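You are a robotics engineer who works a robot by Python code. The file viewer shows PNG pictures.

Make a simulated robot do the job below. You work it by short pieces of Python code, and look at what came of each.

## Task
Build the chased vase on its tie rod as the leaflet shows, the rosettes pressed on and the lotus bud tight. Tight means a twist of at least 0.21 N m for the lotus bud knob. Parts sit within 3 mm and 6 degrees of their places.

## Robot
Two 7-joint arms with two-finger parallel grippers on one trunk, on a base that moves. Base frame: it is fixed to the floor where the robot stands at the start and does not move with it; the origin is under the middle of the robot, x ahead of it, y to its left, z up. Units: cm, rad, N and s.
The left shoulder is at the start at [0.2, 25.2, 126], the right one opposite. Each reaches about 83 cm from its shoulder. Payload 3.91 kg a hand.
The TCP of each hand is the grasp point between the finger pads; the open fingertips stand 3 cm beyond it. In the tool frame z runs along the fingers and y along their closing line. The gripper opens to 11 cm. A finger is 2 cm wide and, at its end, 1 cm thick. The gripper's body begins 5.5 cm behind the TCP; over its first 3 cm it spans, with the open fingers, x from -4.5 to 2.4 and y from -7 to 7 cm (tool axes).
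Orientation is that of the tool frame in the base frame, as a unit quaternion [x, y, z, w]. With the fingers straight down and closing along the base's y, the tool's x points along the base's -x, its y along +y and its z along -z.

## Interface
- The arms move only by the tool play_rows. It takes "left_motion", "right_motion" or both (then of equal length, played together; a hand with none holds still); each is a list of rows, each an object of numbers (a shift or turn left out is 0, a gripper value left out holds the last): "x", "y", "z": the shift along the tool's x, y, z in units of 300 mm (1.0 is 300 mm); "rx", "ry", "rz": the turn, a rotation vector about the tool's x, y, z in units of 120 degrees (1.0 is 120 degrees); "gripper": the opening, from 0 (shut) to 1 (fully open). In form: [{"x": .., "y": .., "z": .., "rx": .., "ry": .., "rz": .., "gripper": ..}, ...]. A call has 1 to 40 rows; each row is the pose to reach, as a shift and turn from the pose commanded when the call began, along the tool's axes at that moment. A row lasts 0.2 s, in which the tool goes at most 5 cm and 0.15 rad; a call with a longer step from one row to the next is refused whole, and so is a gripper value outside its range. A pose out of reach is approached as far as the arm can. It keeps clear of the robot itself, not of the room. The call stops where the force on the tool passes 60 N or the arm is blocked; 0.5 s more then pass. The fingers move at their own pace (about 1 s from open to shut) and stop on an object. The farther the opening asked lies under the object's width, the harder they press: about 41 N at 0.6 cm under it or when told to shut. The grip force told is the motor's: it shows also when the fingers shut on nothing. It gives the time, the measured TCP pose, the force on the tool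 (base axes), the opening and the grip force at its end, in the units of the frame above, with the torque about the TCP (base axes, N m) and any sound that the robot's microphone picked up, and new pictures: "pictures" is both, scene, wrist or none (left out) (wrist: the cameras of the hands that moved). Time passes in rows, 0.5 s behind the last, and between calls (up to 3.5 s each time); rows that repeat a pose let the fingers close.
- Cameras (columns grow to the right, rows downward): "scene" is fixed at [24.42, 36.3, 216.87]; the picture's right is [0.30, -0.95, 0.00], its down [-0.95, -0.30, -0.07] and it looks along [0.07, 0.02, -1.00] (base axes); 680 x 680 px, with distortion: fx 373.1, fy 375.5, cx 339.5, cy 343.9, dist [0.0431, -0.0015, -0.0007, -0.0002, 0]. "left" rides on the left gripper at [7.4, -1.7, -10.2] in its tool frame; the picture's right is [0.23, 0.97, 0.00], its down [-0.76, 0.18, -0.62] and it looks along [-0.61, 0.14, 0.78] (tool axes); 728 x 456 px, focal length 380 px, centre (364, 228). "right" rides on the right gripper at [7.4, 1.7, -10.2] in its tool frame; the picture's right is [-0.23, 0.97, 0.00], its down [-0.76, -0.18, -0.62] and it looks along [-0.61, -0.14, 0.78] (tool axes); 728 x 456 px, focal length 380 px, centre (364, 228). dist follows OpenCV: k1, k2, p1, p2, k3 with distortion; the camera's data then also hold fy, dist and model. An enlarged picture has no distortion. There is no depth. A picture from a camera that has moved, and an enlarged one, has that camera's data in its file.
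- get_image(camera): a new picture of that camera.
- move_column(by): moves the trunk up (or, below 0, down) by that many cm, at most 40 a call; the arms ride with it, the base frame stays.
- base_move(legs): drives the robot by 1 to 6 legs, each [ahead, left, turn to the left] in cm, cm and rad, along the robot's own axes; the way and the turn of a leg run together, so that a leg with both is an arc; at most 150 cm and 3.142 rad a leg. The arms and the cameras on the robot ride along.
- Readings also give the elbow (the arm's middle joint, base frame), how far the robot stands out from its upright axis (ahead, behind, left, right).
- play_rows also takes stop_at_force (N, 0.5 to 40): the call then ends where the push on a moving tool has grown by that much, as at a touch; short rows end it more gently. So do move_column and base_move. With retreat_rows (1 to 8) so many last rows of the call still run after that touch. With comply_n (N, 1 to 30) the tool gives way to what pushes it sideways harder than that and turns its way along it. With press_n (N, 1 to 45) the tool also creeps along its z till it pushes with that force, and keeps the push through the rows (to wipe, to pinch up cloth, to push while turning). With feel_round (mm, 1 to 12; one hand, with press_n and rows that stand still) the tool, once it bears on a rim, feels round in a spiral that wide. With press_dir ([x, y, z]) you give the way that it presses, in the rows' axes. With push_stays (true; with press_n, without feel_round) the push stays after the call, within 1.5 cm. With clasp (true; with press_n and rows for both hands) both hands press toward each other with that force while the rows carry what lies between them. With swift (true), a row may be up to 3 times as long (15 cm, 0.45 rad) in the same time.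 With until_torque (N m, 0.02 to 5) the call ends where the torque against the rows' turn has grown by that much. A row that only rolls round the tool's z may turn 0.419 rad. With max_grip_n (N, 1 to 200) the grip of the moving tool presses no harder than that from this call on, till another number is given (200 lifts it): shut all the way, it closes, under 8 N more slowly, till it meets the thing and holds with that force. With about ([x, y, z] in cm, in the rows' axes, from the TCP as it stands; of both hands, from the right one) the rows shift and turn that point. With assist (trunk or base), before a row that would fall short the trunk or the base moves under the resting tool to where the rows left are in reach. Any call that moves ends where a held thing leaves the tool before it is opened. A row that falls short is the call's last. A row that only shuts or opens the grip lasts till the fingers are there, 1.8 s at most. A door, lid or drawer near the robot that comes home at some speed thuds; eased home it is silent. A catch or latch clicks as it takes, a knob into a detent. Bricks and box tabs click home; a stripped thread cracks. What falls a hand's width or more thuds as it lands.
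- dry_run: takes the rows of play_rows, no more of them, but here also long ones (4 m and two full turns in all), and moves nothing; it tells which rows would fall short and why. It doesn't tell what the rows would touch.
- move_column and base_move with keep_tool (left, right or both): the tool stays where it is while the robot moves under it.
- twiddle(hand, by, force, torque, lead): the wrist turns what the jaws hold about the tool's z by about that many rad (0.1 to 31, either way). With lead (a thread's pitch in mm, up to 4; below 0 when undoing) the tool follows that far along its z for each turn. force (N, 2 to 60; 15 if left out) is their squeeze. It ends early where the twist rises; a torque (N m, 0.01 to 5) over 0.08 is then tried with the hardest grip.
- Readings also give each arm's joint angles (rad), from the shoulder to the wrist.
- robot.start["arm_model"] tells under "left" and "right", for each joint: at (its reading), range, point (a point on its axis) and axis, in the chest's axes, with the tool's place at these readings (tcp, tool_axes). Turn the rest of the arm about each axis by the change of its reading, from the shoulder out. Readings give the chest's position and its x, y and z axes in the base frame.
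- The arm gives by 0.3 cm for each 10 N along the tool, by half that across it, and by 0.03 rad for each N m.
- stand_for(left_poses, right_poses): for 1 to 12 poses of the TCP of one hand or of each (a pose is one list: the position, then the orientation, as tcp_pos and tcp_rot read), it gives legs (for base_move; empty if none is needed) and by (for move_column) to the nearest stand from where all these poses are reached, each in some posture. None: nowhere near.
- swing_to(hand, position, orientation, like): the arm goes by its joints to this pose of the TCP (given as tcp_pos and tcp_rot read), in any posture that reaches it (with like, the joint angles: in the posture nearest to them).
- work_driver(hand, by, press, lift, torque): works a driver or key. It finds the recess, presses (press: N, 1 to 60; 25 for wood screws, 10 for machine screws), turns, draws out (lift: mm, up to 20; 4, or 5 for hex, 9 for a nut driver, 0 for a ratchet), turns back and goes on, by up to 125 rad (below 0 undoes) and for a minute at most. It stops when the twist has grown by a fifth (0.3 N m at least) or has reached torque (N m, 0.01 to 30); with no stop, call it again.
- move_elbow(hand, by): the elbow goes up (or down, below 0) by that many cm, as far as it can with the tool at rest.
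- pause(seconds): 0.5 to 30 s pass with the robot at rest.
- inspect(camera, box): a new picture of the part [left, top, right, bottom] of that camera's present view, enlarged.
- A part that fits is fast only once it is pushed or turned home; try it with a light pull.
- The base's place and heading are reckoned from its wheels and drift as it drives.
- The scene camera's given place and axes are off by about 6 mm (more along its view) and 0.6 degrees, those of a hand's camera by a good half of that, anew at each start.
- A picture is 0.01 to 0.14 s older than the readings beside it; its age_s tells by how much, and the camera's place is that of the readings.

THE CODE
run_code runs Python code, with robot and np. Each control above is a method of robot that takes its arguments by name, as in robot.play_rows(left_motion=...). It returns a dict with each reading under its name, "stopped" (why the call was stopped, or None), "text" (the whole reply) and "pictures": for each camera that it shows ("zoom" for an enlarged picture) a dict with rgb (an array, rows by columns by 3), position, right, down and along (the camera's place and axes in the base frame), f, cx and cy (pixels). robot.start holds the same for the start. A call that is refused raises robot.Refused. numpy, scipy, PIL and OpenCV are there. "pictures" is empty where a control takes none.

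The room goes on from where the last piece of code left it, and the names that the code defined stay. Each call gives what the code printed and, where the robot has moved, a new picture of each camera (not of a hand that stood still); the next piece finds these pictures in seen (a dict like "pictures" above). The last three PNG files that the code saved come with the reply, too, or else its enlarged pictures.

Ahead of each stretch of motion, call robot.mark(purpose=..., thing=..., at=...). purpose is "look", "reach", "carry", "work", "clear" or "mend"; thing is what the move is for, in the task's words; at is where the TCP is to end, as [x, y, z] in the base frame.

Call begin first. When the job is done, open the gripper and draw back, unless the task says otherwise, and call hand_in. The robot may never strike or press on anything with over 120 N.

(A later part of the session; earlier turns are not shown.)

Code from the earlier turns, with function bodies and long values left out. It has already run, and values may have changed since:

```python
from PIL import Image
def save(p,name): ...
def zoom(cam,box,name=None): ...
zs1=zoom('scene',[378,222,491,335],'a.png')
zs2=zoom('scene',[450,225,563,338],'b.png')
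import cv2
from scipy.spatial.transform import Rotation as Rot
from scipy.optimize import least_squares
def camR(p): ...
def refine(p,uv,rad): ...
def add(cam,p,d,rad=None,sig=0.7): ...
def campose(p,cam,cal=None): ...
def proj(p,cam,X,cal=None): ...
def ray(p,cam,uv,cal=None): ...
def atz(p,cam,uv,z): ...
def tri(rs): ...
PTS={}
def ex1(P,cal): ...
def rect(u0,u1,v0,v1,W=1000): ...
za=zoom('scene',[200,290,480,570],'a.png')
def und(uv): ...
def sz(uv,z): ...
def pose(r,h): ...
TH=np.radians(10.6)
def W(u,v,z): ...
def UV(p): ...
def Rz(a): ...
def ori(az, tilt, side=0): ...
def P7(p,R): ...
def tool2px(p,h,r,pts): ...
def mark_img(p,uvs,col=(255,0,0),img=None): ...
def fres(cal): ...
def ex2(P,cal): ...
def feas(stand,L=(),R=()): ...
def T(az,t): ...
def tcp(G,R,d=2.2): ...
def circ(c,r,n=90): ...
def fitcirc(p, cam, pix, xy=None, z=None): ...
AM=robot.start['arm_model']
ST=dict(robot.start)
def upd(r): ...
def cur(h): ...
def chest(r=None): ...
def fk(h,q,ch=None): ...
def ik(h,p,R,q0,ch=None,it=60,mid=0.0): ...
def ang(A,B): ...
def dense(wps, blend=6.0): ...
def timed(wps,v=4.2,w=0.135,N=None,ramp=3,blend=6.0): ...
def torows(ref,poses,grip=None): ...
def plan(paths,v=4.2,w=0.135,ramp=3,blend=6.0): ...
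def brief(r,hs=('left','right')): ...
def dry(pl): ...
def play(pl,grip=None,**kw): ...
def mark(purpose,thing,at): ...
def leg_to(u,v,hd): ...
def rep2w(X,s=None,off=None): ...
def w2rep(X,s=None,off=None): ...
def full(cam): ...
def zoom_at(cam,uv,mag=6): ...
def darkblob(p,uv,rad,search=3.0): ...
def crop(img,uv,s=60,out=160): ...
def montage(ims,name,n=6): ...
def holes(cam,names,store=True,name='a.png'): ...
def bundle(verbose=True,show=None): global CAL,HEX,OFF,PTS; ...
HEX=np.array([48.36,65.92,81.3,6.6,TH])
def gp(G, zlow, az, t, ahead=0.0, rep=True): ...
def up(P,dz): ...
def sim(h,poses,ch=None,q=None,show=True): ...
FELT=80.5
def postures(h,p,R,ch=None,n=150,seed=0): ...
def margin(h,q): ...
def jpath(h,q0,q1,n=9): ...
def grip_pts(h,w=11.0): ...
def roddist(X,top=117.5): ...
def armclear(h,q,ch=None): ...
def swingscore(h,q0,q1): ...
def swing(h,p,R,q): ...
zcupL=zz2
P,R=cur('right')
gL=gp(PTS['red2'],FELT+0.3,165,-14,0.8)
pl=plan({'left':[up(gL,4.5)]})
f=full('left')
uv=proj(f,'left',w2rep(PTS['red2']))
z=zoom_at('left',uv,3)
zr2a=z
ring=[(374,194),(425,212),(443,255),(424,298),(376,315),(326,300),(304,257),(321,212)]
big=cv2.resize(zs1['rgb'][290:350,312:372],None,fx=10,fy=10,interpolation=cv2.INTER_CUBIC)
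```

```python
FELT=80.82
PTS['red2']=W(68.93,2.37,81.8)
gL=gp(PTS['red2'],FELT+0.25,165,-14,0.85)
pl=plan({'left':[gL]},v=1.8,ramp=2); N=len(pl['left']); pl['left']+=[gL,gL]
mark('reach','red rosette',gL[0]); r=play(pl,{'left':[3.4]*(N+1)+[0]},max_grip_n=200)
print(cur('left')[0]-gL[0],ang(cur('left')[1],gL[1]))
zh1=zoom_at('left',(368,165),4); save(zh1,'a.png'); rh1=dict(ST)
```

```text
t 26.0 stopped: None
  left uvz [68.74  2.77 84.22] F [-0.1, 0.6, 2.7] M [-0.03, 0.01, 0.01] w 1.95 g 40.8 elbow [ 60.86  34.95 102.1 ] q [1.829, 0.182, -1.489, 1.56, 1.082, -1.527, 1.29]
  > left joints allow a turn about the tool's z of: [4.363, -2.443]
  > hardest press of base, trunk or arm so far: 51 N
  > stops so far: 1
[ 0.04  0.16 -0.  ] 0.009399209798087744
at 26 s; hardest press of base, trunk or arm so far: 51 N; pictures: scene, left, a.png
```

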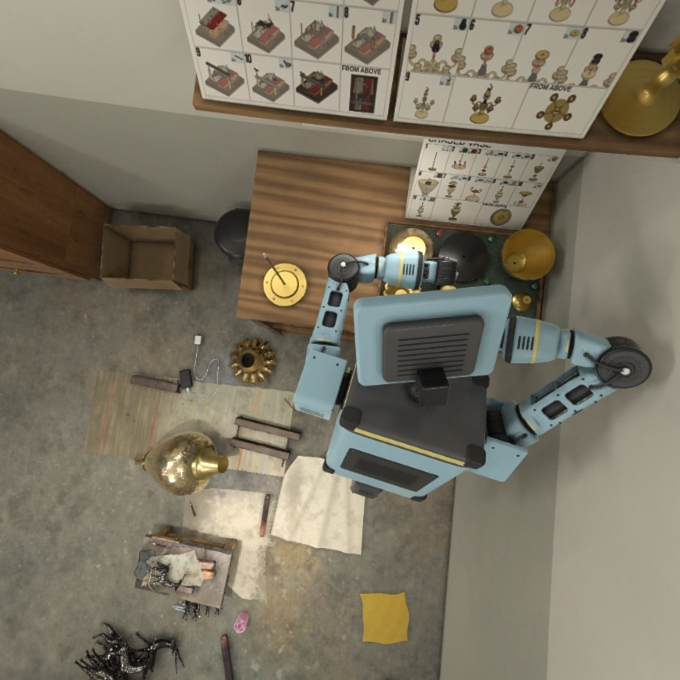

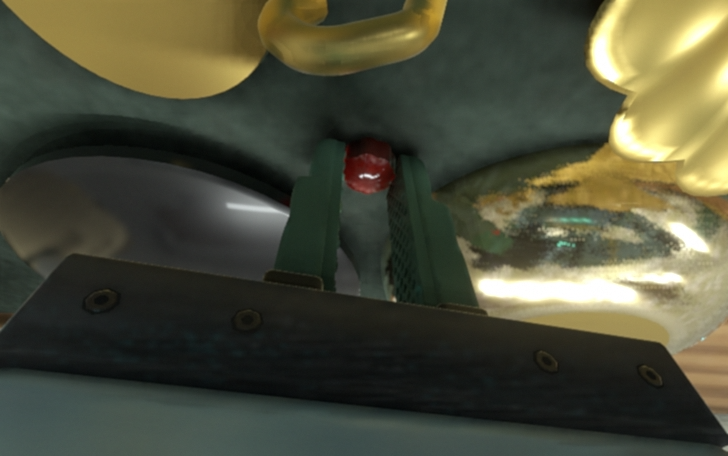

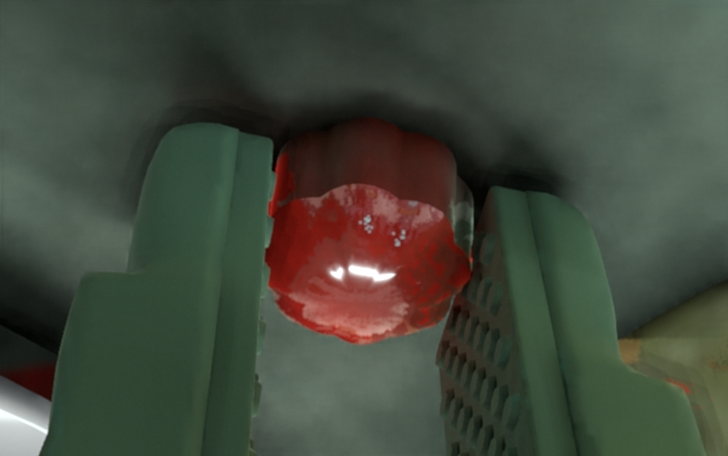

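```python
x,e=fitcirc(zh1,'left',[(357,184),(440,211),(472,272),(441,320),(358,343),(288,203)],z=FELT+0.97); P,R=pose(rh1,'left')
HELD={'left':dict(b=(np.array([x[1],x[2],FELT])-P)@R, ax=R[2].copy())}; print(x,e,HELD)
print('low corner',(P+R@[1,0,3])[2])
def chest_at(stand):
    x,y,h=ST['robot x, y, heading']; c,Rc=chest(); M=Rz(TH+np.radians(stand[2])-h); o=W(stand[0],stand[1],0)
    return (M@(c-[x,y,0])+o,M@Rc)
def drive_clear(qs,stand,n=12):
    x,y,h=ST['robot x, y, heading']; lg=leg_to(*stand); out={k:1e9 for k in qs}; s0=UV([x,y,0]); p=np.array([x,y,0.]); hh=h
    for i in range(n+1):
        ch=chest_at((*UV(p)[:2],np.degrees(hh-TH)))
        for k,q in qs.items(): out[k]=min(out[k],armclear(k,q,ch))
        p=p+Rz(hh+lg[2]/n/2)@[lg[0]/n,lg[1]/n,0]; hh+=lg[2]/n
    return {k:round(v,1) for k,v in out.items()}
def simc(h,poses,ch=None,q=None,tag=''):
    q=np.array(ST[h+'_joint angles'] if q is None else q); worst=0; cl=1e9; mg=9; ev=1e9
    for p,R in poses:
        q,e,a=ik(h,p,R,q,ch); worst=max(worst,e+10*a); cl=min(cl,armclear(h,q,ch)); mg=min(mg,margin(h,q)); el=UV(fk(h,q,ch)[2][3]); ev=min(ev,el[1])
    print(tag,h,'err',round(worst,2),'clear',round(cl,1),'end',round(armclear(h,q,ch),1),'margin',round(mg,2),'q',q,'elbow',el,'min v',round(ev,1)); return q
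qR=np.array(ST['right_joint angles'])
for top,az,t in[((66,14,124),150,-25),((66,20,123),120,-25),((62,22,124),110,-20)]:
    path=[up(cur('left'),12),(W(*top),T(az,t))]
    q1=simc('left',plan({'left':path})['left'],tag=str(top))
    for st in[(16.5,40,10),(16.5,44,5),(16.5,42,0)]:
        print('  ',st,drive_clear({'left':q1,'right':qR},st)); ch=chest_at(st); P1=fk('left',q1,ch)[:2]; print('   hand at',UV(P1[0]))
        gB=gp(PTS['pegB'],81.2,42,-14,0.85,rep=False)
        simc('left',timed([P1,(gB[0]+W(4,6,36),T(70,-20)),(gB[0]+W(1,1,8),gB[1]),gB]),ch,q1,'     B')
```

```text
[ 1.03 67.57 15.36] 0.011860384688993308 {'left': {'b': array([0.36, 0.05, 3.42]), 'ax': array([-0.25, -0.01, -0.97])}}
low corner 81.06565468458209
(66, 14, 124) left err 0.01 clear 6.6 end 6.6 margin 0.03 q [ 2.41  0.39 -1.    1.67  1.58 -1.97  0.95] elbow [ 59.25  42.38 122.27] min v 34.7
   (16.5, 40, 10) {'left': np.float64(-2.2), 'right': np.float64(15.0)}
   hand at [ 63.    57.24 124.  ]
     B left err 0.01 clear 2.1 end 3.0 margin 0.0 q [ 1.85  0.49 -1.47  1.53  1.61 -1.55 -1.56] elbow [ 46.82  84.18 103.86] min v 81.6
   (16.5, 44, 5) {'left': np.float64(-2.6), 'right': np.float64(14.2)}
   hand at [ 64.33  57.12 124.  ]
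     B left err 0.01 clear 2.6 end 3.0 margin 0.0 q [ 1.79  0.54 -1.39  1.62  1.56 -1.57 -1.43] elbow [ 49.43  86.65 102.41] min v 82.8
   (16.5, 42, 0) {'left': np.float64(-2.6), 'right': np.float64(18.7)}
   hand at [ 65.29  50.91 124.  ]
     B left err 0.01 clear 2.4 end 3.0 margin 0.0 q [ 1.79  0.73 -1.4   1.74  1.59 -1.54 -1.42] elbow [ 49.87  87.   103.19] min v 77.8
(66, 20, 123) left err 0.01 clear -0.5 end -0.5 margin 0.1 q [ 2.31  0.6  -0.9   1.73  1.77 -1.9   0.38] elbow [ 58.58  48.99 118.87] min v 34.7
   (16.5, 40, 10) {'left': np.float64(-4.8), 'right': np.float64(15.0)}
   hand at [ 60.91  62.87 123.  ]
     B left err 0.01 clear 3.0 end 3.0 margin 0.0 q [ 1.85  0.49 -1.47  1.53  1.61 -1.55 -1.56] elbow [ 46.81  84.18 103.84] min v 82.3
   (16.5, 44, 5) {'left': np.float64(-5.3), 'right': np.float64(14.2)}
   hand at [ 62.73  62.91 123.  ]
     B left err 0.01 clear 3.0 end 3.0 margin 0.0 q [ 1.8   0.54 -1.4   1.62  1.57 -1.57 -1.43] elbow [ 49.47  86.68 102.6 ] min v 85.6
   (16.5, 42, 0) {'left': np.float64(-5.2), 'right': np.float64(18.7)}
   hand at [ 64.2   56.81 123.  ]
     B left err 0.01 clear 1.7 end 3.0 margin 0.0 q [ 1.79  0.73 -1.4   1.74  1.59 -1.54 -1.42] elbow [ 49.86  87.   103.16] min v 84.1
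(62, 22, 124) left err 0.01 clear -0.8 end -0.8 margin 0.01 q [ 2.34  0.61 -0.86  1.76  1.92 -2.    0.31] elbow [ 58.13  49.53 119.69] min v 34.7
   (16.5, 40, 10) {'left': np.float64(-4.0), 'right': np.float64(15.0)}
   hand at [ 56.47  63.34 124.  ]
     B left err 0.01 clear 3.0 end 3.0 margin 0.0 q [ 1.85  0.49 -1.46  1.53  1.61 -1.56 -1.56] elbow [ 46.79  84.16 103.69] min v 82.5
   (16.5, 44, 5) {'left': np.float64(-4.4), 'right': np.float64(14.2)}
   hand at [ 58.35  63.77 124.  ]
     B left err 0.01 clear 3.0 end 3.0 margin 0.0 q [ 1.79  0.54 -1.4   1.62  1.57 -1.57 -1.43] elbow [ 49.44  86.66 102.46] min v 85.9
   (16.5, 42, 0) {'left': np.float64(-4.6), 'right': np.float64(18.7)}
   hand at [ 59.91  58.05 124.  ]
     B left err 0.01 clear 3.0 end 3.0 margin 0.0 q [ 1.78  0.72 -1.39  1.74  1.58 -1.55 -1.42] elbow [ 49.83  86.98 102.98] min v 84.5
at 26 s; hardest press of base, trunk or arm so far: 51 N; pictures: none, as the robot has not moved
```

```python
CHT=[(0.0,-1.5,126.2,6.85),(-14.5,5.67,111.5,29.4)]
def chest_m(stand,h):
    t=sorted(CHT); H=[a[0] for a in t]
    def ip(k):
        if h<H[0]: return t[0][k]+(t[1][k]-t[0][k])*(h-H[0])/(H[1]-H[0])
        return np.interp(h,H,[a[k] for a in t])
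    M=Rz(TH+np.radians(stand[2])); return (W(stand[0],stand[1],0)+M@[ip(1),0,ip(2)],M@Rot.from_euler('y',ip(3),degrees=True).as_matrix())
def mystand():
    x,y,h=ST['robot x, y, heading']; return (*UV([x,y,0])[:2],np.degrees(h-TH))
def simcol(h,q,stand,h0,h1,tag=''):
    P,R=fk(h,q,chest_m(stand,h0))[:2]; cl=1e9; vs=[]; worst=0
    for hh in np.linspace(h0,h1,9)[1:]:
        ch=chest_m(stand,hh); q,e,a=ik(h,P+[0,0,hh-h0],R,q,ch); cl=min(cl,armclear(h,q,ch)); el=UV(fk(h,q,ch)[2][3]); vs.append(el[1]); worst=max(worst,e+10*a)
    print(tag,h,'col err',round(worst,2),'clear',round(cl,1),'elbow',el,'v',np.round(vs,0),q); return q
def drive_sim(qs,s0,s1,hh,n=12):
    out={k:1e9 for k in qs}
    for t in np.linspace(0,1,n):
        ch=chest_m(np.array(s0)*(1-t)+np.array(s1)*t,hh)
        for k,q in qs.items(): out[k]=min(out[k],armclear(k,q,ch))
    return {k:round(float(v),1) for k,v in out.items()}
s1=mystand(); print(s1)
qL=simcol('left',ST['left_joint angles'],s1,-14.5,0); qR=simcol('right',ST['right_joint angles'],s1,-14.5,0)
ch=chest_m(s1,0); P1=fk('left',qL,ch)[:2]
for end,az in[((50,24,108),120),((48,26,112),100),((66,18,125),110)]:
  q1=simc('left',timed([P1,(W(*end),T(az,-14))]),ch,qL,str(end))
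  for st in[(16.5,40,10),(16.5,38,15)]:
    print('  ',st,drive_sim({'left':q1,'right':qR},s1,st,0)); ch2=chest_m(st,0); P2=fk('left',q1,ch2)[:2]; print('    hand',UV(P2[0]))
    gB=gp(PTS['pegB'],81.2,42,-14,0.85,rep=False)
    via=[(W(52,76,108),T(90,-14))] if end[2]<120 else [(gB[0]+W(3,6,38),T(70,-14))]
    q2=simc('left',timed([P2]+via+[(gB[0]+W(1.5,2,20),gB[1])]),ch2,q1,'    toB')
    q3=simcol('left',q2,st,0,-14.5,'    '); simc('left',[gB],chest_m(st,-14.5),q3,'    B')
```

```text
(np.float64(16.398695531817804), np.float64(14.073598859379887), np.float64(-10.428112661460753))
 left col err 0.0 clear 13.6 elbow [ 53.82  32.97 120.08] v [35. 34. 34. 34. 34. 34. 33. 33.] [ 1.51  0.09 -1.58  1.23  1.19 -1.37  1.1 ]
 right col err 0.0 clear 51.5 elbow [ 33.83 -27.65 145.19] v [-30. -30. -29. -29. -29. -28. -28. -28.] [ 2.41  0.47 -2.06  2.21 -1.37  1.12  1.6 ]
(50, 24, 108) left err 0.01 clear 2.8 end 6.2 margin 0.1 q [ 1.65  0.91 -1.5   2.42  1.43 -1.42  0.64] elbow [ 48.16  58.81 125.16] min v 33.7
   (16.5, 40, 10) {'left': 6.2, 'right': 15.0}
    hand [ 44.52  61.03 108.  ]
    toB left err 0.0 clear 5.3 end 5.4 margin 0.1 q [ 1.61  0.34 -1.52  1.07  1.73 -1.62 -1.85] elbow [ 43.    78.57 123.54] min v 78.6
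     left col err 0.0 clear 5.1 elbow [ 46.96  84.59 106.39] v [80. 80. 81. 82. 83. 83. 84. 85.] [ 1.93  0.5  -1.41  1.48  1.68 -1.66 -1.6 ]
    B left err 0.0 clear 3.0 end 3.0 margin 0.45 q [ 1.85  0.49 -1.46  1.53  1.61 -1.56 -1.56] elbow [ 46.73  84.1  103.62] min v 84.1
   (16.5, 38, 15) {'left': 6.2, 'right': 14.2}
    hand [ 42.58  61.39 108.  ]
    toB left err 0.0 clear 4.9 end 4.9 margin 0.11 q [ 1.62  0.21 -1.53  0.89  1.72 -1.65 -1.98] elbow [ 41.43  74.77 123.69] min v 74.8
     left col err 0.0 clear 4.4 elbow [ 45.1   82.14 106.66] v [76. 77. 78. 79. 80. 81. 81. 82.] [ 1.95  0.39 -1.42  1.36  1.67 -1.67 -1.7 ]
    B left err 0.01 clear 3.0 end 3.0 margin 0.43 q [ 1.86  0.39 -1.47  1.41  1.61 -1.58 -1.66] elbow [ 44.77  81.81 103.81] min v 81.8
(48, 26, 112) left err 0.01 clear 3.2 end 8.7 margin 0.06 q [ 1.71  1.   -1.41  2.45  1.65 -1.44  0.24] elbow [ 46.23  61.15 126.77] min v 33.7
   (16.5, 40, 10) {'left': 8.7, 'right': 15.0}
    hand [ 41.95  62.2  112.  ]
    toB left err 0.01 clear 5.3 end 5.4 margin 0.08 q [ 1.6   0.34 -1.5   1.07  1.71 -1.63 -1.85] elbow [ 42.98  78.55 123.2 ] min v 78.5
     left col err 0.0 clear 5.1 elbow [ 46.93  84.51 105.91] v [79. 80. 81. 82. 83. 83. 84. 85.] [ 1.91  0.5  -1.38  1.48  1.66 -1.67 -1.6 ]
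    B left err 0.0 clear 3.0 end 3.0 margin 0.43 q [ 1.83  0.49 -1.43  1.53  1.59 -1.58 -1.56] elbow [ 46.64  84.02 103.12] min v 84.0
   (16.5, 38, 15) {'left': 8.7, 'right': 14.2}
    hand [ 39.92  62.34 112.  ]
    toB left err 0.01 clear 4.9 end 4.9 margin 0.08 q [ 1.61  0.21 -1.5   0.89  1.7  -1.66 -1.98] elbow [ 41.42  74.75 123.43] min v 74.8
     left col err 0.0 clear 4.4 elbow [ 45.09  82.07 106.23] v [76. 77. 78. 79. 80. 81. 81. 82.] [ 1.93  0.39 -1.4   1.36  1.65 -1.69 -1.7 ]
    B left err 0.01 clear 3.0 end 3.0 margin 0.41 q [ 1.85  0.39 -1.44  1.41  1.59 -1.6  -1.65] elbow [ 44.71  81.74 103.36] min v 81.7
(66, 18, 125) left err 0.01 clear 8.5 end 9.7 margin 0.31 q [ 1.86  0.56 -1.28  1.59  1.72 -1.7   0.03] elbow [ 52.86  48.49 131.85] min v 33.5
   (16.5, 40, 10) {'left': 5.0, 'right': 15.0}
    hand [ 61.61  60.99 125.  ]
    toB left err 0.0 clear 4.7 end 5.4 margin 0.15 q [ 1.55  0.33 -1.39  1.07  1.62 -1.69 -1.84] elbow [ 42.9   78.37 121.84] min v 78.4
     left col err 0.0 clear 5.1 elbow [ 46.84  84.07 104.03] v [79. 80. 81. 82. 82. 83. 84. 84.] [ 1.84  0.48 -1.27  1.48  1.59 -1.74 -1.59]
    B left err 0.0 clear 3.0 end 3.0 margin 0.36 q [ 1.75  0.47 -1.32  1.53  1.52 -1.65 -1.56] elbow [ 46.32  83.61 101.19] min v 83.6
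   (16.5, 38, 15) {'left': 5.7, 'right': 14.2}
    hand [ 59.61  62.84 125.  ]
    toB left err 0.01 clear 4.8 end 4.8 margin 0.14 q [ 1.57  0.2  -1.41  0.89  1.62 -1.7  -1.98] elbow [ 41.37  74.62 122.39] min v 74.6
     left col err 0.0 clear 4.3 elbow [ 45.02  81.69 104.57] v [76. 77. 78. 79. 80. 80. 81. 82.] [ 1.87  0.38 -1.3   1.36  1.58 -1.75 -1.69]
    B left err 0.01 clear 2.9 end 2.9 margin 0.35 q [ 1.78  0.37 -1.34  1.41  1.52 -1.66 -1.66] elbow [ 44.44  81.36 101.63] min v 81.4
at 26 s; hardest press of base, trunk or arm so far: 51 N; pictures: none, as the robot has not moved
```

```python
def elbow_to(h,q,dz,ch=None):
    q=np.array(q,float); P,R,pts,_=fk(h,q,ch); z0=pts[3][2]; lo,hi=np.array(AM[h]['range']).T
    for i in range(400):
        P_,R_,pts,axs=fk(h,q,ch)
        if (pts[3][2]-z0-dz)*np.sign(dz)>=0: break
        J=np.vstack([np.cross(axs,P_-pts).T/30,axs.T]); n=np.linalg.svd(J)[2][-1]
        g=np.array([np.cross(axs[k],pts[3]-pts[k])[2] if k<3 else 0 for k in range(7)])
        qn=q+n*np.sign(g@n)*np.sign(dz)*0.01
        if (qn<lo+0.12).any() or (qn>hi-0.12).any(): break
        q=ik(h,P,R,qn,ch,it=3)[0]
    return q
qR=np.array(ST['right_joint angles']); L0=cur('left')
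for p1 in[(66,8,97),(62,10,100)]:
  Pa=(W(*p1),T(150,-10)); qa=simc('left',timed([L0,up(L0,8),Pa]),tag=str(p1))
  qb=elbow_to('left',qa,18); print('  raised',qb,UV(fk('left',qb)[2][3]))
  for end,az in[((50,18,100),130),((48,20,102),120),((50,16,106),130)]:
    q1=simc('left',timed([Pa,(W(*end),T(az,-5))]),None,qb,'  '+str(end))
    st=(16.5,40,10); print('     drive',drive_sim({'left':q1,'right':qR},s1,st,-14.5))
    ch2=chest_m(st,-14.5); P2=fk('left',q1,ch2)[:2]; print('     hand',UV(P2[0]))
    simc('left',timed([P2,(W(50,76,98),T(95,-14)),(gB[0]+W(1.5,8,10),T(50,-14)),gB]),ch2,q1,'     toB')
```

```text
(66, 8, 97) left err 0.01 clear 8.6 end 8.6 margin 0.28 q [ 2.    0.34 -1.32  1.79  1.38 -1.73  1.07] elbow [ 61.63  39.64 108.58] min v 34.8
  raised [ 2.64  0.25 -2.08  1.79  1.9  -1.06  1.02] [ 57.61  37.97 126.67]
  (50, 18, 100) left err 0.01 clear 8.9 end 8.9 margin 0.11 q [ 2.84  0.53 -1.98  2.41  1.98 -1.09  0.98] elbow [ 53.2   47.58 130.45] min v 38.3
     drive {'left': 6.8, 'right': 15.0}
     hand [46.5  55.46 99.96]
     toB left err 0.01 clear 3.0 end 3.0 margin 0.08 q [ 2.22  0.43 -2.01  1.53  1.98 -1.21 -1.64] elbow [ 48.18  82.88 113.46] min v 82.9
  (48, 20, 102) left err 0.01 clear 8.2 end 8.2 margin 0.04 q [ 2.88  0.62 -1.91  2.47  2.05 -1.15  0.8 ] elbow [ 51.88  50.43 130.4 ] min v 38.4
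     drive {'left': 8.0, 'right': 15.0}
     hand [ 43.93  56.63 101.96]
     toB left err 0.01 clear 3.0 end 3.0 margin 0.03 q [ 2.2   0.44 -1.98  1.53  1.96 -1.22 -1.63] elbow [ 48.12  83.03 113.05] min v 83.0
  (50, 16, 106) left err 0.01 clear 10.8 end 11.0 margin 0.07 q [ 2.9   0.51 -1.84  2.28  2.16 -1.22  0.9 ] elbow [ 51.88  47.12 132.2 ] min v 38.3
     drive {'left': 7.6, 'right': 15.0}
     hand [ 47.2   53.59 105.96]
     toB left err 0.01 clear 3.0 end 3.0 margin 0.07 q [ 2.18  0.45 -1.95  1.53  1.93 -1.25 -1.62] elbow [ 48.03  83.27 112.37] min v 83.3
(62, 10, 100) left err 0.01 clear 7.2 end 7.2 margin 0.21 q [ 2.03  0.38 -1.26  1.95  1.46 -1.8   1.19] elbow [ 61.55  41.09 109.74] min v 34.8
  raised [ 2.68  0.35 -1.98  1.95  1.89 -1.15  1.12] [ 56.76  41.06 127.77]
  (50, 18, 100) left err 0.0 clear 6.9 end 6.9 margin 0.11 q [ 2.77  0.56 -1.91  2.41  1.94 -1.16  1.01] elbow [ 54.32  48.04 128.71] min v 41.4
     drive {'left': 5.7, 'right': 15.0}
     hand [46.5  55.46 99.96]
     toB left err 0.01 clear 3.0 end 3.0 margin 0.08 q [ 2.18  0.45 -1.95  1.53  1.94 -1.24 -1.62] elbow [ 48.04  83.24 112.45] min v 83.2
  (48, 20, 102) left err 0.01 clear 6.3 end 6.3 margin 0.04 q [ 2.81  0.64 -1.83  2.47  2.02 -1.21  0.83] elbow [ 53.02  50.71 128.76] min v 41.4
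     drive {'left': 6.0, 'right': 15.0}
     hand [ 43.93  56.63 101.96]
     toB left err 0.01 clear 3.0 end 3.0 margin 0.03 q [ 2.16  0.45 -1.92  1.53  1.92 -1.26 -1.62] elbow [ 47.98  83.39 111.99] min v 83.4
  (50, 16, 106) left err 0.01 clear 9.3 end 9.4 margin 0.13 q [ 2.84  0.53 -1.78  2.28  2.12 -1.27  0.93] elbow [ 53.05  47.3  130.77] min v 41.4
     drive {'left': 7.6, 'right': 15.0}
     hand [ 47.2   53.59 105.96]
     toB left err 0.01 clear 3.0 end 3.0 margin 0.14 q [ 2.14  0.46 -1.89  1.53  1.89 -1.28 -1.61] elbow [ 47.89  83.58 111.36] min v 83.6
at 26 s; hardest press of base, trunk or arm so far: 51 N; pictures: none, as the robot has not moved
```

```python
L0=cur('left'); Pa=(W(66,7,97),T(150,-10))
pl=plan({'left':[up(L0,8),Pa]}); mark('carry','red rosette',Pa[0]); r=play(pl)
assert not r['stopped'] and ST['left_gripper_width']>1.7
r=upd(robot.move_elbow(hand='left',by=18)); brief(r,('left',))
Pb=(W(50,18,103),T(130,-5)); pl=plan({'left':[Pb]}); q1=simc('left',pl['left']); d=dry(pl)
print(drive_sim({'left':q1,'right':qR},s1,(16.5,40,10),-14.5))
```

```text
t 27.9 stopped: None
  left uvz [66.    6.99 96.82] F [0.5, -0.5, 0.4] M [-0.01, -0.02, -0.02] w 1.95 g 40.6 elbow [ 61.7   38.83 108.33] q [1.998, 0.3, -1.316, 1.747, 1.381, -1.731, 1.065]
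  > left joints allow a turn about the tool's z of: [4.014, -1.92]
  > hardest press of base, trunk or arm so far: 51 N
  > stops so far: 1
t 29.6 stopped: None
  left uvz [65.97  6.96 96.84] F [0.9, 0.5, -1.1] M [-0.01, 0.01, -0.03] w 1.95 g 41.3 elbow [ 57.43  36.84 126.68] q [2.653, 0.209, -2.096, 1.751, 1.943, -1.049, 1.005]
  > hardest press of base, trunk or arm so far: 51 N
  > stops so far: 1
 left err 0.01 clear 10.1 end 10.1 margin 0.05 q [ 2.91  0.55 -1.94  2.37  2.09 -1.14  0.91] elbow [ 51.68  48.43 131.66] min v 37.0
every row is in reach
{'left': 7.4, 'right': 15.0}
at 30 s; hardest press of base, trunk or arm so far: 51 N; pictures: scene, left
```

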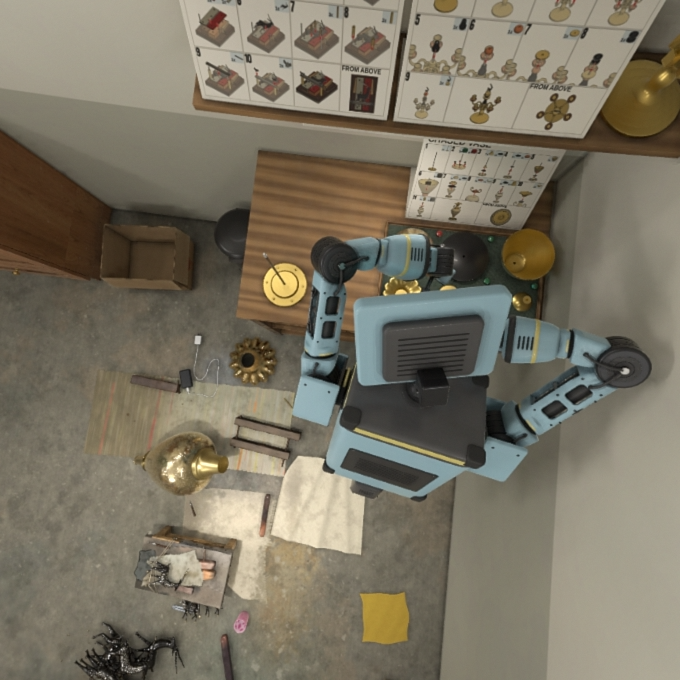

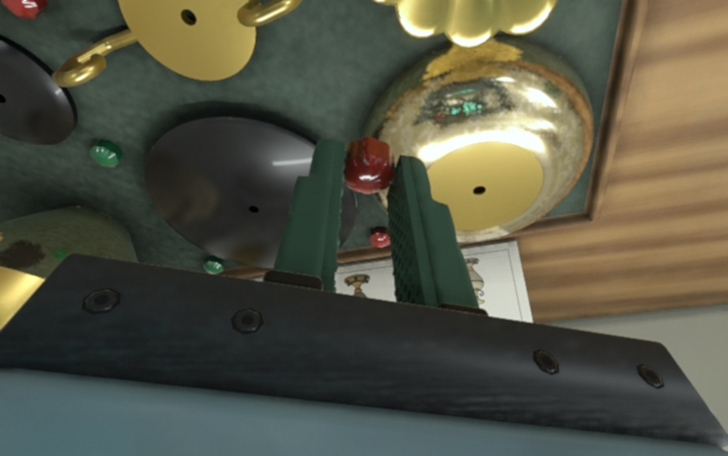

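```python
holes('left',['handles','big','dome'],name='a.png')
print('rack',UV(sz((298,436),3)),UV(sz((286,457),3)),UV(sz((236,421),3)))
for vr,vl in((45,70),(55,80),(62,88),(70,95)):
    r=robot.stand_for(left_poses=[P7(W(62,vl,84),T(120,0))],right_poses=[P7(W(62,vr,84),T(20,0))]); x,y,h=ST['robot x, y, heading']
    print(vr,r['legs'],r['by'],UV([x+r['legs'][0][0],y+r['legs'][0][1],0]) if r['legs'] else None)
PTS['green1']=atz(zs2,'scene',(250,85),81.8); PTS['red1']=atz(zs1,'scene',(368.5,70.5),81.8); PTS['green2']=atz(zs2,'scene',(226,336.5),81.8); PTS['green3']=atz(zs2,'scene',(509.5,368.5),81.8); PTS['red3']=atz(zs1,'scene',(573,521.5),81.8)
for k in('green1','green2','green3','red1','red3'): print(k,UV(PTS[k]))
for st in[(16.5,40,10),(16.5,38,14)]:
    ch=chest_m(st,-14.5); P0=fk('right',qR,ch)[:2]; print(st,UV(P0[0]),'shoulder',UV(fk('right',qR,ch)[2][1]))
    g=lambda k,z,az,t:gp(PTS[k],z,az,t,0.7,rep=False)
    for nm,G in[('red1',g('red1',81,0,22)),('green1',g('green1',81,-10,22)),('green3',g('green3',81,-90,22)),('green2',g('green2',81,-5,22)),('red3',g('red3',81,0,22)),('C',g('pegC',81,150,22)),('D',g('pegD',81,90,22)),('E',g('pegE',81,30,22)),('F',g('pegF',81,-15,22)),('ball',g('ball',81.4,-40,45)),('foot',g('foot',83,-40,45)),('top',gp(HEX,119,45,45,rep=False)),('bottom',gp(HEX,82,45,45,rep=False))]:
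        via=[(W(46,50,100),T(20,22))] if nm=='F' else []
        simc('right',timed([P0]+via+[up(G,12 if nm!='top' else 0.5),G]),ch,qR,'  '+nm)
```

```text
rack [-7.81 52.48  3.  ] [-19.9   57.66   3.  ] [-3.69 88.11  3.  ]
45 None None None
55 None None None
62 None None None
70 None None None
green1 [ 84.1  -16.32  81.8 ]
green2 [ 68.75 -16.25  81.8 ]
green3 [ 68.73 -32.97  81.8 ]
red1 [84.21  2.36 81.8 ]
red3 [ 58.26 -12.34  81.8 ]
(16.5, 40, 10) [ 52.33  36.38 100.5 ] shoulder [ 28.18  16.47 110.52]
  red1 right err 0.01 clear 15.2 end 42.8 margin 0.1 q [ 2.37  1.1  -2.25  1.51 -1.65  0.84  0.64] elbow [ 49.92  -8.72 113.57] min v -10.4
  green1 right err 0.01 clear 15.3 end 42.8 margin 0.07 q [ 2.32  1.2  -2.27  1.08 -1.32  0.82  0.17] elbow [ 47.37 -10.85 111.98] min v -14.4
  green3 right err 0.66 clear 15.5 end 42.8 margin 0.0 q [ 2.32  1.43 -2.19  1.03 -1.74  1.18  1.44] elbow [ 41.09 -14.35 110.51] min v -16.5
  green2 right err 1.24 clear 15.5 end 42.8 margin 0.0 q [ 2.21  1.76 -1.93  1.71 -1.73  0.96  0.27] elbow [ 30.8  -16.81 109.05] min v -16.9
  red3 right err 3.48 clear 15.5 end 42.8 margin 0.0 q [ 1.5   2.03 -1.51  2.09 -1.73  0.67  0.35] elbow [ 23.83 -15.96 117.31] min v -16.5
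  C right err 0.01 clear 2.2 end 2.5 margin 0.11 q [ 2.    0.14 -1.71  1.25 -1.22  1.32 -1.4 ] elbow [ 61.18  20.54 107.2 ] min v 6.5
  D right err 0.01 clear 2.8 end 2.8 margin 0.11 q [ 2.2   0.37 -1.97  1.94 -1.68  0.82  0.21] elbow [ 61.3   12.81 113.04] min v 7.1
  E right err 0.01 clear 3.1 end 3.1 margin 0.11 q [ 2.41 -0.06 -2.1   2.05 -1.96  1.03  1.9 ] elbow [ 58.75  26.49 119.55] min v 7.8
  F right err 0.01 clear 2.7 end 2.7 margin 0.0 q [ 2.4  -0.4  -2.08  1.59 -1.54  1.22  2.38] elbow [ 53.63  36.61 118.46] min v 7.9
  ball right err 7.42 clear 15.6 end 42.8 margin 0.0 q [ 1.89  2.23 -1.92  1.91 -2.49  0.5   1.2 ] elbow [ 15.27 -14.25 113.02] min v -16.4
  foot right err 4.37 clear 15.5 end 42.8 margin 0.0 q [ 1.59  1.97 -1.64  1.81 -2.46  0.58  1.4 ] elbow [ 24.79 -16.45 115.12] min v -16.5
  top right err 0.01 clear 4.2 end 5.6 margin 0.1 q [ 2.86  0.26 -1.58  1.84 -1.49  1.14  1.12] elbow [ 52.29  14.97 133.6 ] min v 7.3
  bottom right err 0.01 clear 2.1 end 2.1 margin 0.11 q [ 2.29  0.06 -2.15  2.07 -2.6   1.03  1.9 ] elbow [ 60.57  22.86 115.66] min v 7.5
(16.5, 38, 14) [ 52.5   36.89 100.5 ] shoulder [ 29.79  15.34 110.52]
  red1 right err 0.01 clear 14.9 end 42.8 margin 0.09 q [ 2.43  1.2  -2.3   1.6  -1.72  0.86  0.72] elbow [ 50.72 -10.54 113.48] min v -12.1
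  green1 right err 0.01 clear 15.0 end 42.8 margin 0.04 q [ 2.45  1.33 -2.36  1.21 -1.43  0.83  0.27] elbow [ 47.18 -13.15 112.1 ] min v -15.9
  green3 right err 1.96 clear 15.1 end 42.8 margin 0.01 q [ 1.69  1.59 -1.48  1.17 -1.84  1.24  1.5 ] elbow [ 40.18 -16.41 109.81] min v -17.9
  green2 right err 1.82 clear 15.1 end 42.8 margin 0.0 q [ 1.86  1.85 -1.68  1.8  -1.71  0.88  0.34] elbow [ 31.62 -18.01 111.63] min v -18.0
  red3 right err 4.71 clear 15.2 end 42.8 margin 0.0 q [ 1.52  2.13 -1.58  2.16 -1.78  0.64  0.41] elbow [ 24.66 -16.71 118.47] min v -17.3
  C right err 0.01 clear 2.2 end 2.5 margin 0.11 q [ 2.    0.19 -1.72  1.29 -1.22  1.29 -1.36] elbow [ 62.73  20.02 107.4 ] min v 7.1
  D right err 0.01 clear 2.8 end 2.8 margin 0.11 q [ 2.21  0.39 -1.99  1.96 -1.72  0.82  0.29] elbow [ 63.01  13.09 113.35] min v 7.9
  E right err 0.01 clear 3.1 end 3.1 margin 0.11 q [ 2.41 -0.05 -2.11  2.04 -1.94  1.04  1.95] elbow [ 59.7   27.11 119.67] min v 8.5
  F right err 0.01 clear 2.7 end 2.7 margin 0.01 q [ 2.42 -0.39 -2.11  1.56 -1.5   1.21  2.4 ] elbow [ 53.84  36.98 118.89] min v 8.6
  ball right err 8.89 clear 15.2 end 42.8 margin 0.0 q [ 1.99  2.38 -1.97  1.97 -2.48  0.55  1.11] elbow [ 14.36 -14.29 111.4 ] min v -17.4
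  foot right err 5.62 clear 15.2 end 42.8 margin 0.0 q [ 1.72  2.08 -1.76  1.89 -2.5   0.62  1.41] elbow [ 24.57 -17.37 114.92] min v -17.4
  top right err 0.01 clear 4.2 end 5.6 margin 0.09 q [ 2.88  0.27 -1.61  1.84 -1.5   1.16  1.16] elbow [ 53.71  15.14 133.85] min v 8.0
  bottom right err 0.01 clear 2.1 end 2.1 margin 0.11 q [ 2.3   0.06 -2.16  2.07 -2.58  1.06  1.95] elbow [ 61.65  23.75 116.05] min v 8.2
at 30 s; hardest press of base, trunk or arm so far: 51 N; pictures: scene, a.png
```

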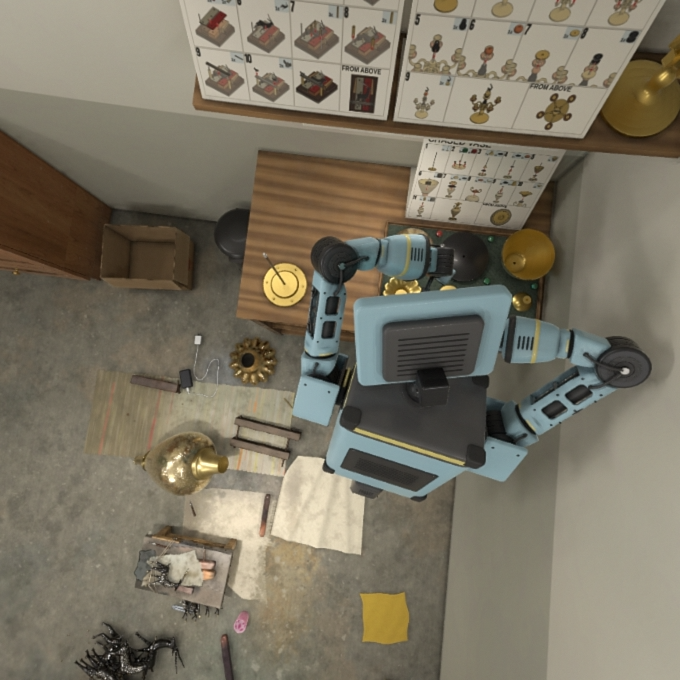

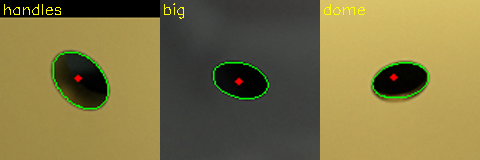

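```python
x,y,h=ST['robot x, y, heading']; found={}
def probe(**kw):
    r=robot.stand_for(**kw)
    if r['legs'] is None: return None
    p=np.array([x,y,0.]); hh=h
    for l in r['legs']: p=p+Rz(hh)@[l[0],l[1],0]; hh+=l[2]
    return (tuple(np.round(UV(p)[:2],1).tolist()),round(float(np.degrees(hh-TH))),r['by'])
for v in range(25,86,10): print('R',v,probe(right_poses=[P7(W(60,v,84),T(60,0))]))
for v in range(65,136,10): print('L',v,probe(left_poses=[P7(W(60,v,84),T(120,0))]))
for v in range(60,151,15): print('L2',v,probe(left_poses=[P7(W(10,v+20,95),T(150,0))]))
zf=zoom('scene',[215,320,335,480],'a.png')
```

```text
R 25 ((16.4, 14.1), 20, 10.0)
R 35 ((10.4, 22.8), 20, -10.0)
R 45 ((16.4, 14.1), 50, 0.0)
R 55 ((10.4, 22.8), 50, 0.0)
R 65 ((16.4, 14.1), 80, -10.0)
R 75 ((10.4, 22.8), 80, -20.0)
R 85 None
L 65 ((16.4, 14.1), -10, 0.0)
L 75 ((16.4, 14.1), -10, 0.0)
L 85 ((10.4, 22.8), -10, -10.0)
L 95 ((10.4, 22.8), -10, -10.0)
L 105 None
L 115 None
L 125 None
L 135 None
L2 60 ((16.4, 14.1), -10, 0.0)
L2 75 ((10.4, 22.8), -10, 0.0)
L2 90 None
L2 105 None
L2 120 ((-65.1, 151.1), -70, 0.0)
L2 135 ((-65.1, 151.1), -70, 0.0)
L2 150 ((-65.1, 151.1), -40, 0.0)
at 30 s; hardest press of base, trunk or arm so far: 51 N; pictures: scene, a.png
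```

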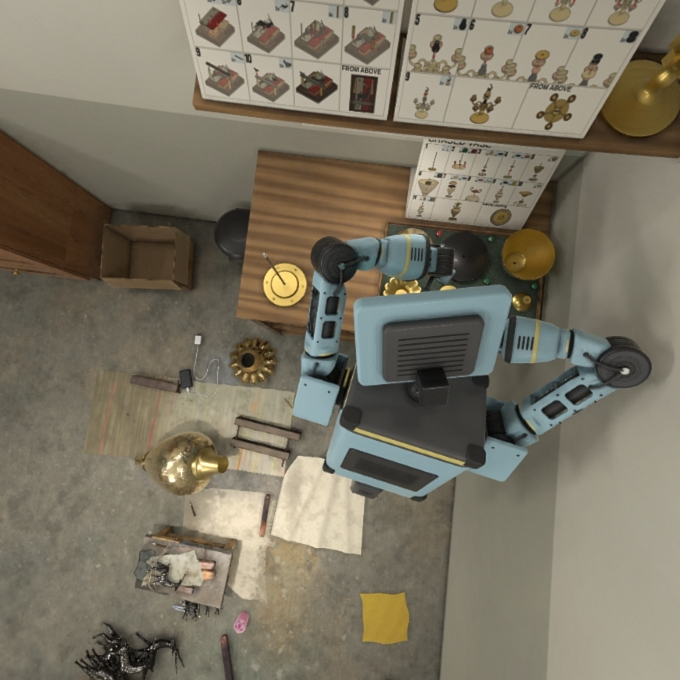

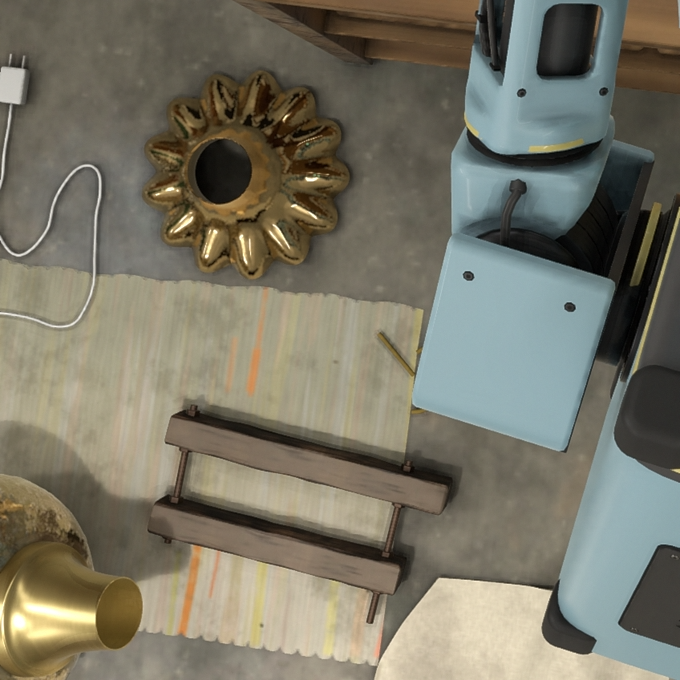

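```python
for n,uv in dict(bit1=(205,266),bit2=(249,257),bit3=(248,281),bit4=(249,306),bit5=(225,311),rug=(236,254),rug2=(207,455),footL_o=(413,291),footL_i=(451,299),footR_i=(510,318),footR_o=(545,329)).items():
    X=atz(za,'scene',uv,0.5 if not n.startswith('foot') else 2.5); print(n,UV(X),X)
print('orn',[UV(atz(zf,'scene',q,2)) for q in[(352,175),(252,279),(143,170),(255,70)]])
print('rack',[UV(atz(zf,'scene',q,3)) for q in[(453,478),(407,462),(444,515)]],'leg',UV(atz(zf,'scene',(365,62),0)))
q1=np.array([2.91,0.55,-1.94,2.37,2.09,-1.14,0.91])
for st in[(17,34,4),(17,35,8),(17,36,12),(17,36,18)]:
    ch=chest_m(st,-14.5); P0=fk('right',qR,ch)[:2]; print(st,UV(P0[0]),'shoulder',UV(fk('right',qR,ch)[2][1]),drive_sim({'left':q1,'right':qR},s1,st,-14.5))
    M=Rz(np.radians(st[2])); print('  left foot corners',[(M@[a,17,0])[:2]+st[:2] for a in(-11,11)])
    P2=fk('left',q1,ch)[:2]; q2=simc('left',timed([P2,(W(48,74,98),T(95,-14)),(gB[0]+W(1.5,8,10),T(50,-14)),gB]),ch,q1,'  B')
    g=lambda k,z,az,t:gp(PTS[k],z,az,t,0.7,rep=False)
    for nm,G in[('C',g('pegC',81,145,22)),('E',g('pegE',81,30,22)),('F',g('pegF',81,-15,22))]:
        via=[(W(46,50,100),T(20,22))] if nm=='F' else []
        simc('right',timed([P0]+via+[up(G,12),G]),ch,qR,'  '+nm)
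```

```text
bit1 [11.77 62.94  0.5 ] [-0.01 64.03  0.5 ]
bit2 [15.06 52.96  0.5 ] [ 5.06 54.82  0.5 ]
bit3 [ 9.5 52.5  0.5] [-0.32 53.35  0.5 ]
bit4 [ 3.8  51.55  0.5 ] [-5.75 51.37  0.5 ]
bit5 [ 1.99 56.97  0.5 ] [-8.53 56.36  0.5 ]
rug [15.39 56.07  0.5 ] [ 4.81 57.95  0.5 ]
rug2 [-31.09  56.96   0.5 ] [-41.03  50.27   0.5 ]
footL_o [11.94 14.14  2.5 ] [ 9.14 16.09  2.5 ]
footL_i [11.16  5.24  2.5 ] [10.01  7.21  2.5 ]
footR_i [ 8.47 -8.68  2.5 ] [ 9.92 -6.97  2.5 ]
footR_o [  6.94 -16.9    2.5 ] [  9.93 -15.34   2.5 ]
orn [array([32.23, 69.19,  2.  ]), array([16.98, 80.64,  2.  ]), array([29.62, 97.09,  2.  ]), array([44.67, 83.96,  2.  ])]
rack [array([-5.53, 50.74,  3.  ]), array([-4.2 , 56.99,  3.  ]), array([-10.4 ,  51.32,   3.  ])] leg [47.61 69.77  0.  ]
(17, 34, 4) [ 52.26  26.66 100.5 ] shoulder [ 26.15   9.38 110.52] {'left': 7.5, 'right': 23.6}
  left foot corners [array([ 4.84, 50.19]), array([26.79, 51.73])]
  B left err 0.01 clear 3.0 end 3.0 margin 0.02 q [ 2.33  0.71 -2.16  1.68  1.99 -1.15 -1.71] elbow [ 47.71  81.2  115.36] min v 76.9
  C right err 0.01 clear 2.5 end 2.7 margin 0.11 q [ 1.96 -0.22 -1.68  0.86 -1.22  1.36 -1.44] elbow [ 56.96  21.6  106.26] min v -2.6
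  E right err 0.01 clear 3.1 end 3.1 margin 0.09 q [ 2.4  -0.31 -2.05  1.76 -1.81  0.98  1.74] elbow [ 54.96  24.23 118.68] min v -2.0
  F right err 8.62 clear 1.0 end 1.4 margin 0.0 q [ 1.85 -0.4  -1.68  1.31 -2.02  1.77  2.23] elbow [ 53.59  27.09 103.42] min v -1.9
(17, 35, 8) [ 52.69  30.13 100.5 ] shoulder [ 27.85  11.08 110.52] {'left': 7.6, 'right': 20.4}
  left foot corners [array([ 3.74, 50.3 ]), array([25.53, 53.37])]
  B left err 0.01 clear 3.0 end 3.0 margin 0.05 q [ 2.27  0.59 -2.08  1.6   1.99 -1.19 -1.71] elbow [ 47.16  81.2  114.37] min v 79.5
  C right err 0.01 clear 2.5 end 2.7 margin 0.11 q [ 1.98 -0.05 -1.7   1.06 -1.23  1.31 -1.35] elbow [ 59.73  20.29 106.65] min v 0.8
  E right err 0.01 clear 3.1 end 3.1 margin 0.11 q [ 2.4  -0.23 -2.07  1.86 -1.85  1.    1.82] elbow [ 56.84  25.28 119.16] min v 1.5
  F right err 2.29 clear 1.6 end 1.8 margin 0.0 q [ 1.64 -0.4  -1.48  1.34 -2.37  1.92  2.05] elbow [52.17 30.4  98.2 ] min v 1.5
(17, 36, 12) [ 52.94  33.64 100.5 ] shoulder [ 29.49  12.89 110.52] {'left': 7.8, 'right': 17.3}
  left foot corners [array([ 2.71, 50.34]), array([24.23, 54.92])]
  B left err 0.01 clear 3.0 end 3.0 margin 0.06 q [ 2.22  0.47 -2.01  1.51  1.98 -1.23 -1.72] elbow [ 46.49  80.99 113.37] min v 81.0
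  C right err 0.01 clear 2.4 end 2.7 margin 0.11 q [ 2.    0.1  -1.71  1.22 -1.23  1.27 -1.28] elbow [ 62.08  19.48 107.15] min v 4.4
  E right err 0.01 clear 3.1 end 3.1 margin 0.11 q [ 2.41 -0.14 -2.09  1.95 -1.89  1.02  1.9 ] elbow [ 58.67  26.44 119.54] min v 5.1
  F right err 0.01 clear 2.7 end 2.7 margin 0.0 q [ 2.21 -0.4  -1.95  1.44 -1.68  1.43  2.33] elbow [ 55.05  34.25 113.26] min v 5.2
(17, 36, 18) [ 52.99  37.41 100.5 ] shoulder [ 31.84  14.32 110.52] {'left': 9.0, 'right': 14.2}
  left foot corners [array([ 1.29, 48.77]), array([22.21, 55.57])]
  B left err 0.01 clear 2.8 end 2.8 margin 0.06 q [ 2.17  0.31 -1.94  1.37  1.98 -1.29 -1.78] elbow [ 44.84  79.5  112.07] min v 79.5
  C right err 0.01 clear 2.3 end 2.7 margin 0.11 q [ 2.02  0.27 -1.74  1.38 -1.23  1.21 -1.2 ] elbow [ 64.84  18.81 107.86] min v 7.9
  E right err 0.01 clear 3.1 end 3.1 margin 0.11 q [ 2.42 -0.04 -2.12  2.04 -1.93  1.05  2.  ] elbow [ 60.86  28.   119.86] min v 9.4
  F right err 0.01 clear 2.7 end 2.7 margin 0.0 q [ 2.45 -0.4  -2.15  1.55 -1.43  1.18  2.42] elbow [ 54.    37.6  119.68] min v 9.5
at 30 s; hardest press of base, trunk or arm so far: 51 N; pictures: none, as the robot has not moved
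```

```python
bundle(show=['cup','big','dome','handles'])
def fitcirc_multi(views,x0):
    def f(x):
        return [np.linalg.norm(rep2w(atz(p,cam,q,x[3]),p.get('stand',0))[:2]-x[:2])-x[2] for p,cam,pix in views for q in pix]
    s=least_squares(f,x0); return UV([s.x[0],s.x[1],s.x[3]]),s.x[2].round(3),np.round(s.fun,2)
print(fitcirc_multi([(zs2,'scene',[(315,180),(470,27),(627,180),(470,332),(580,287),(362,72)]),(zcupL,'left',[(0,207),(100,283),(200,330),(285,346),(380,323),(428,245),(395,150),(330,72),(252,0)])],[80,-11,8.5,91]))
print('floor',fitcirc_multi([(zs2,'scene',[(450,228),(391,172),(391,287)]),(zcupL,'left',[(212,10),(232,60),(285,108),(340,124)])],[80,-11,3.5,82]))
Image.fromarray(np.clip(zcupL['rgb']*1.5,0,255).astype(np.uint8)).save('a.png')
Image.fromarray(rect(0.8,1.0,0.0,0.34,600)).save('b.png'); Image.fromarray(rect(0.0,0.2,0.33,0.67,600)).save('c.png')
```

```text
scene [0.45 0.07 1.45] [-0.09 -0.77  0.07] sd [0.28 0.31 0.13] [0.13 0.12 0.05]
left [-0.17  0.02  0.27] [ 0.07  0.28 -0.04] sd [0.02 0.02 0.04] [0.05 0.04 0.05]
right [-0.4   0.04 -0.12] [-0.07  0.47 -0.09] sd [0.03 0.03 0.04] [0.04 0.04 0.05]
off {0: ([0.0, 0.0], np.float64(0.0)), 1: ([-0.31, -0.15], np.float64(-0.02))} hex [59.59 56.11 81.43] 6.608 10.86
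big [76.6  -6.98 82.48] [0.06 0.05 0.08]
cup [ 76.16 -25.12  82.07] [0.15 0.14 0.3 ]
dome [76.74 11.59 85.19] [0.07 0.05 0.09]
handles [61.9  -3.43 81.52] [0.05 0.05 0.11]
rms 0.64 [('left', 1, 'big', [4.1, -0.9]), ('left', 1, 'dome', [2.6, -0.2])]
(array([ 76.19, -25.26,  91.86]), np.float64(8.448), array([ 0.09,  0.11,  0.05,  0.11, -0.12, -0.1 ,  0.05,  0.03,  0.01, -0.12, -0.19,  0.26,  0.11, -0.18, -0.12]))
floor (array([ 76.52, -25.7 ,  81.09]), np.float64(3.483), array([-0.01,  0.04, -0.01,  0.01,  0.02, -0.02, -0.03]))
at 30 s; hardest press of base, trunk or arm so far: 51 N; pictures: a.png, b.png, c.png
```

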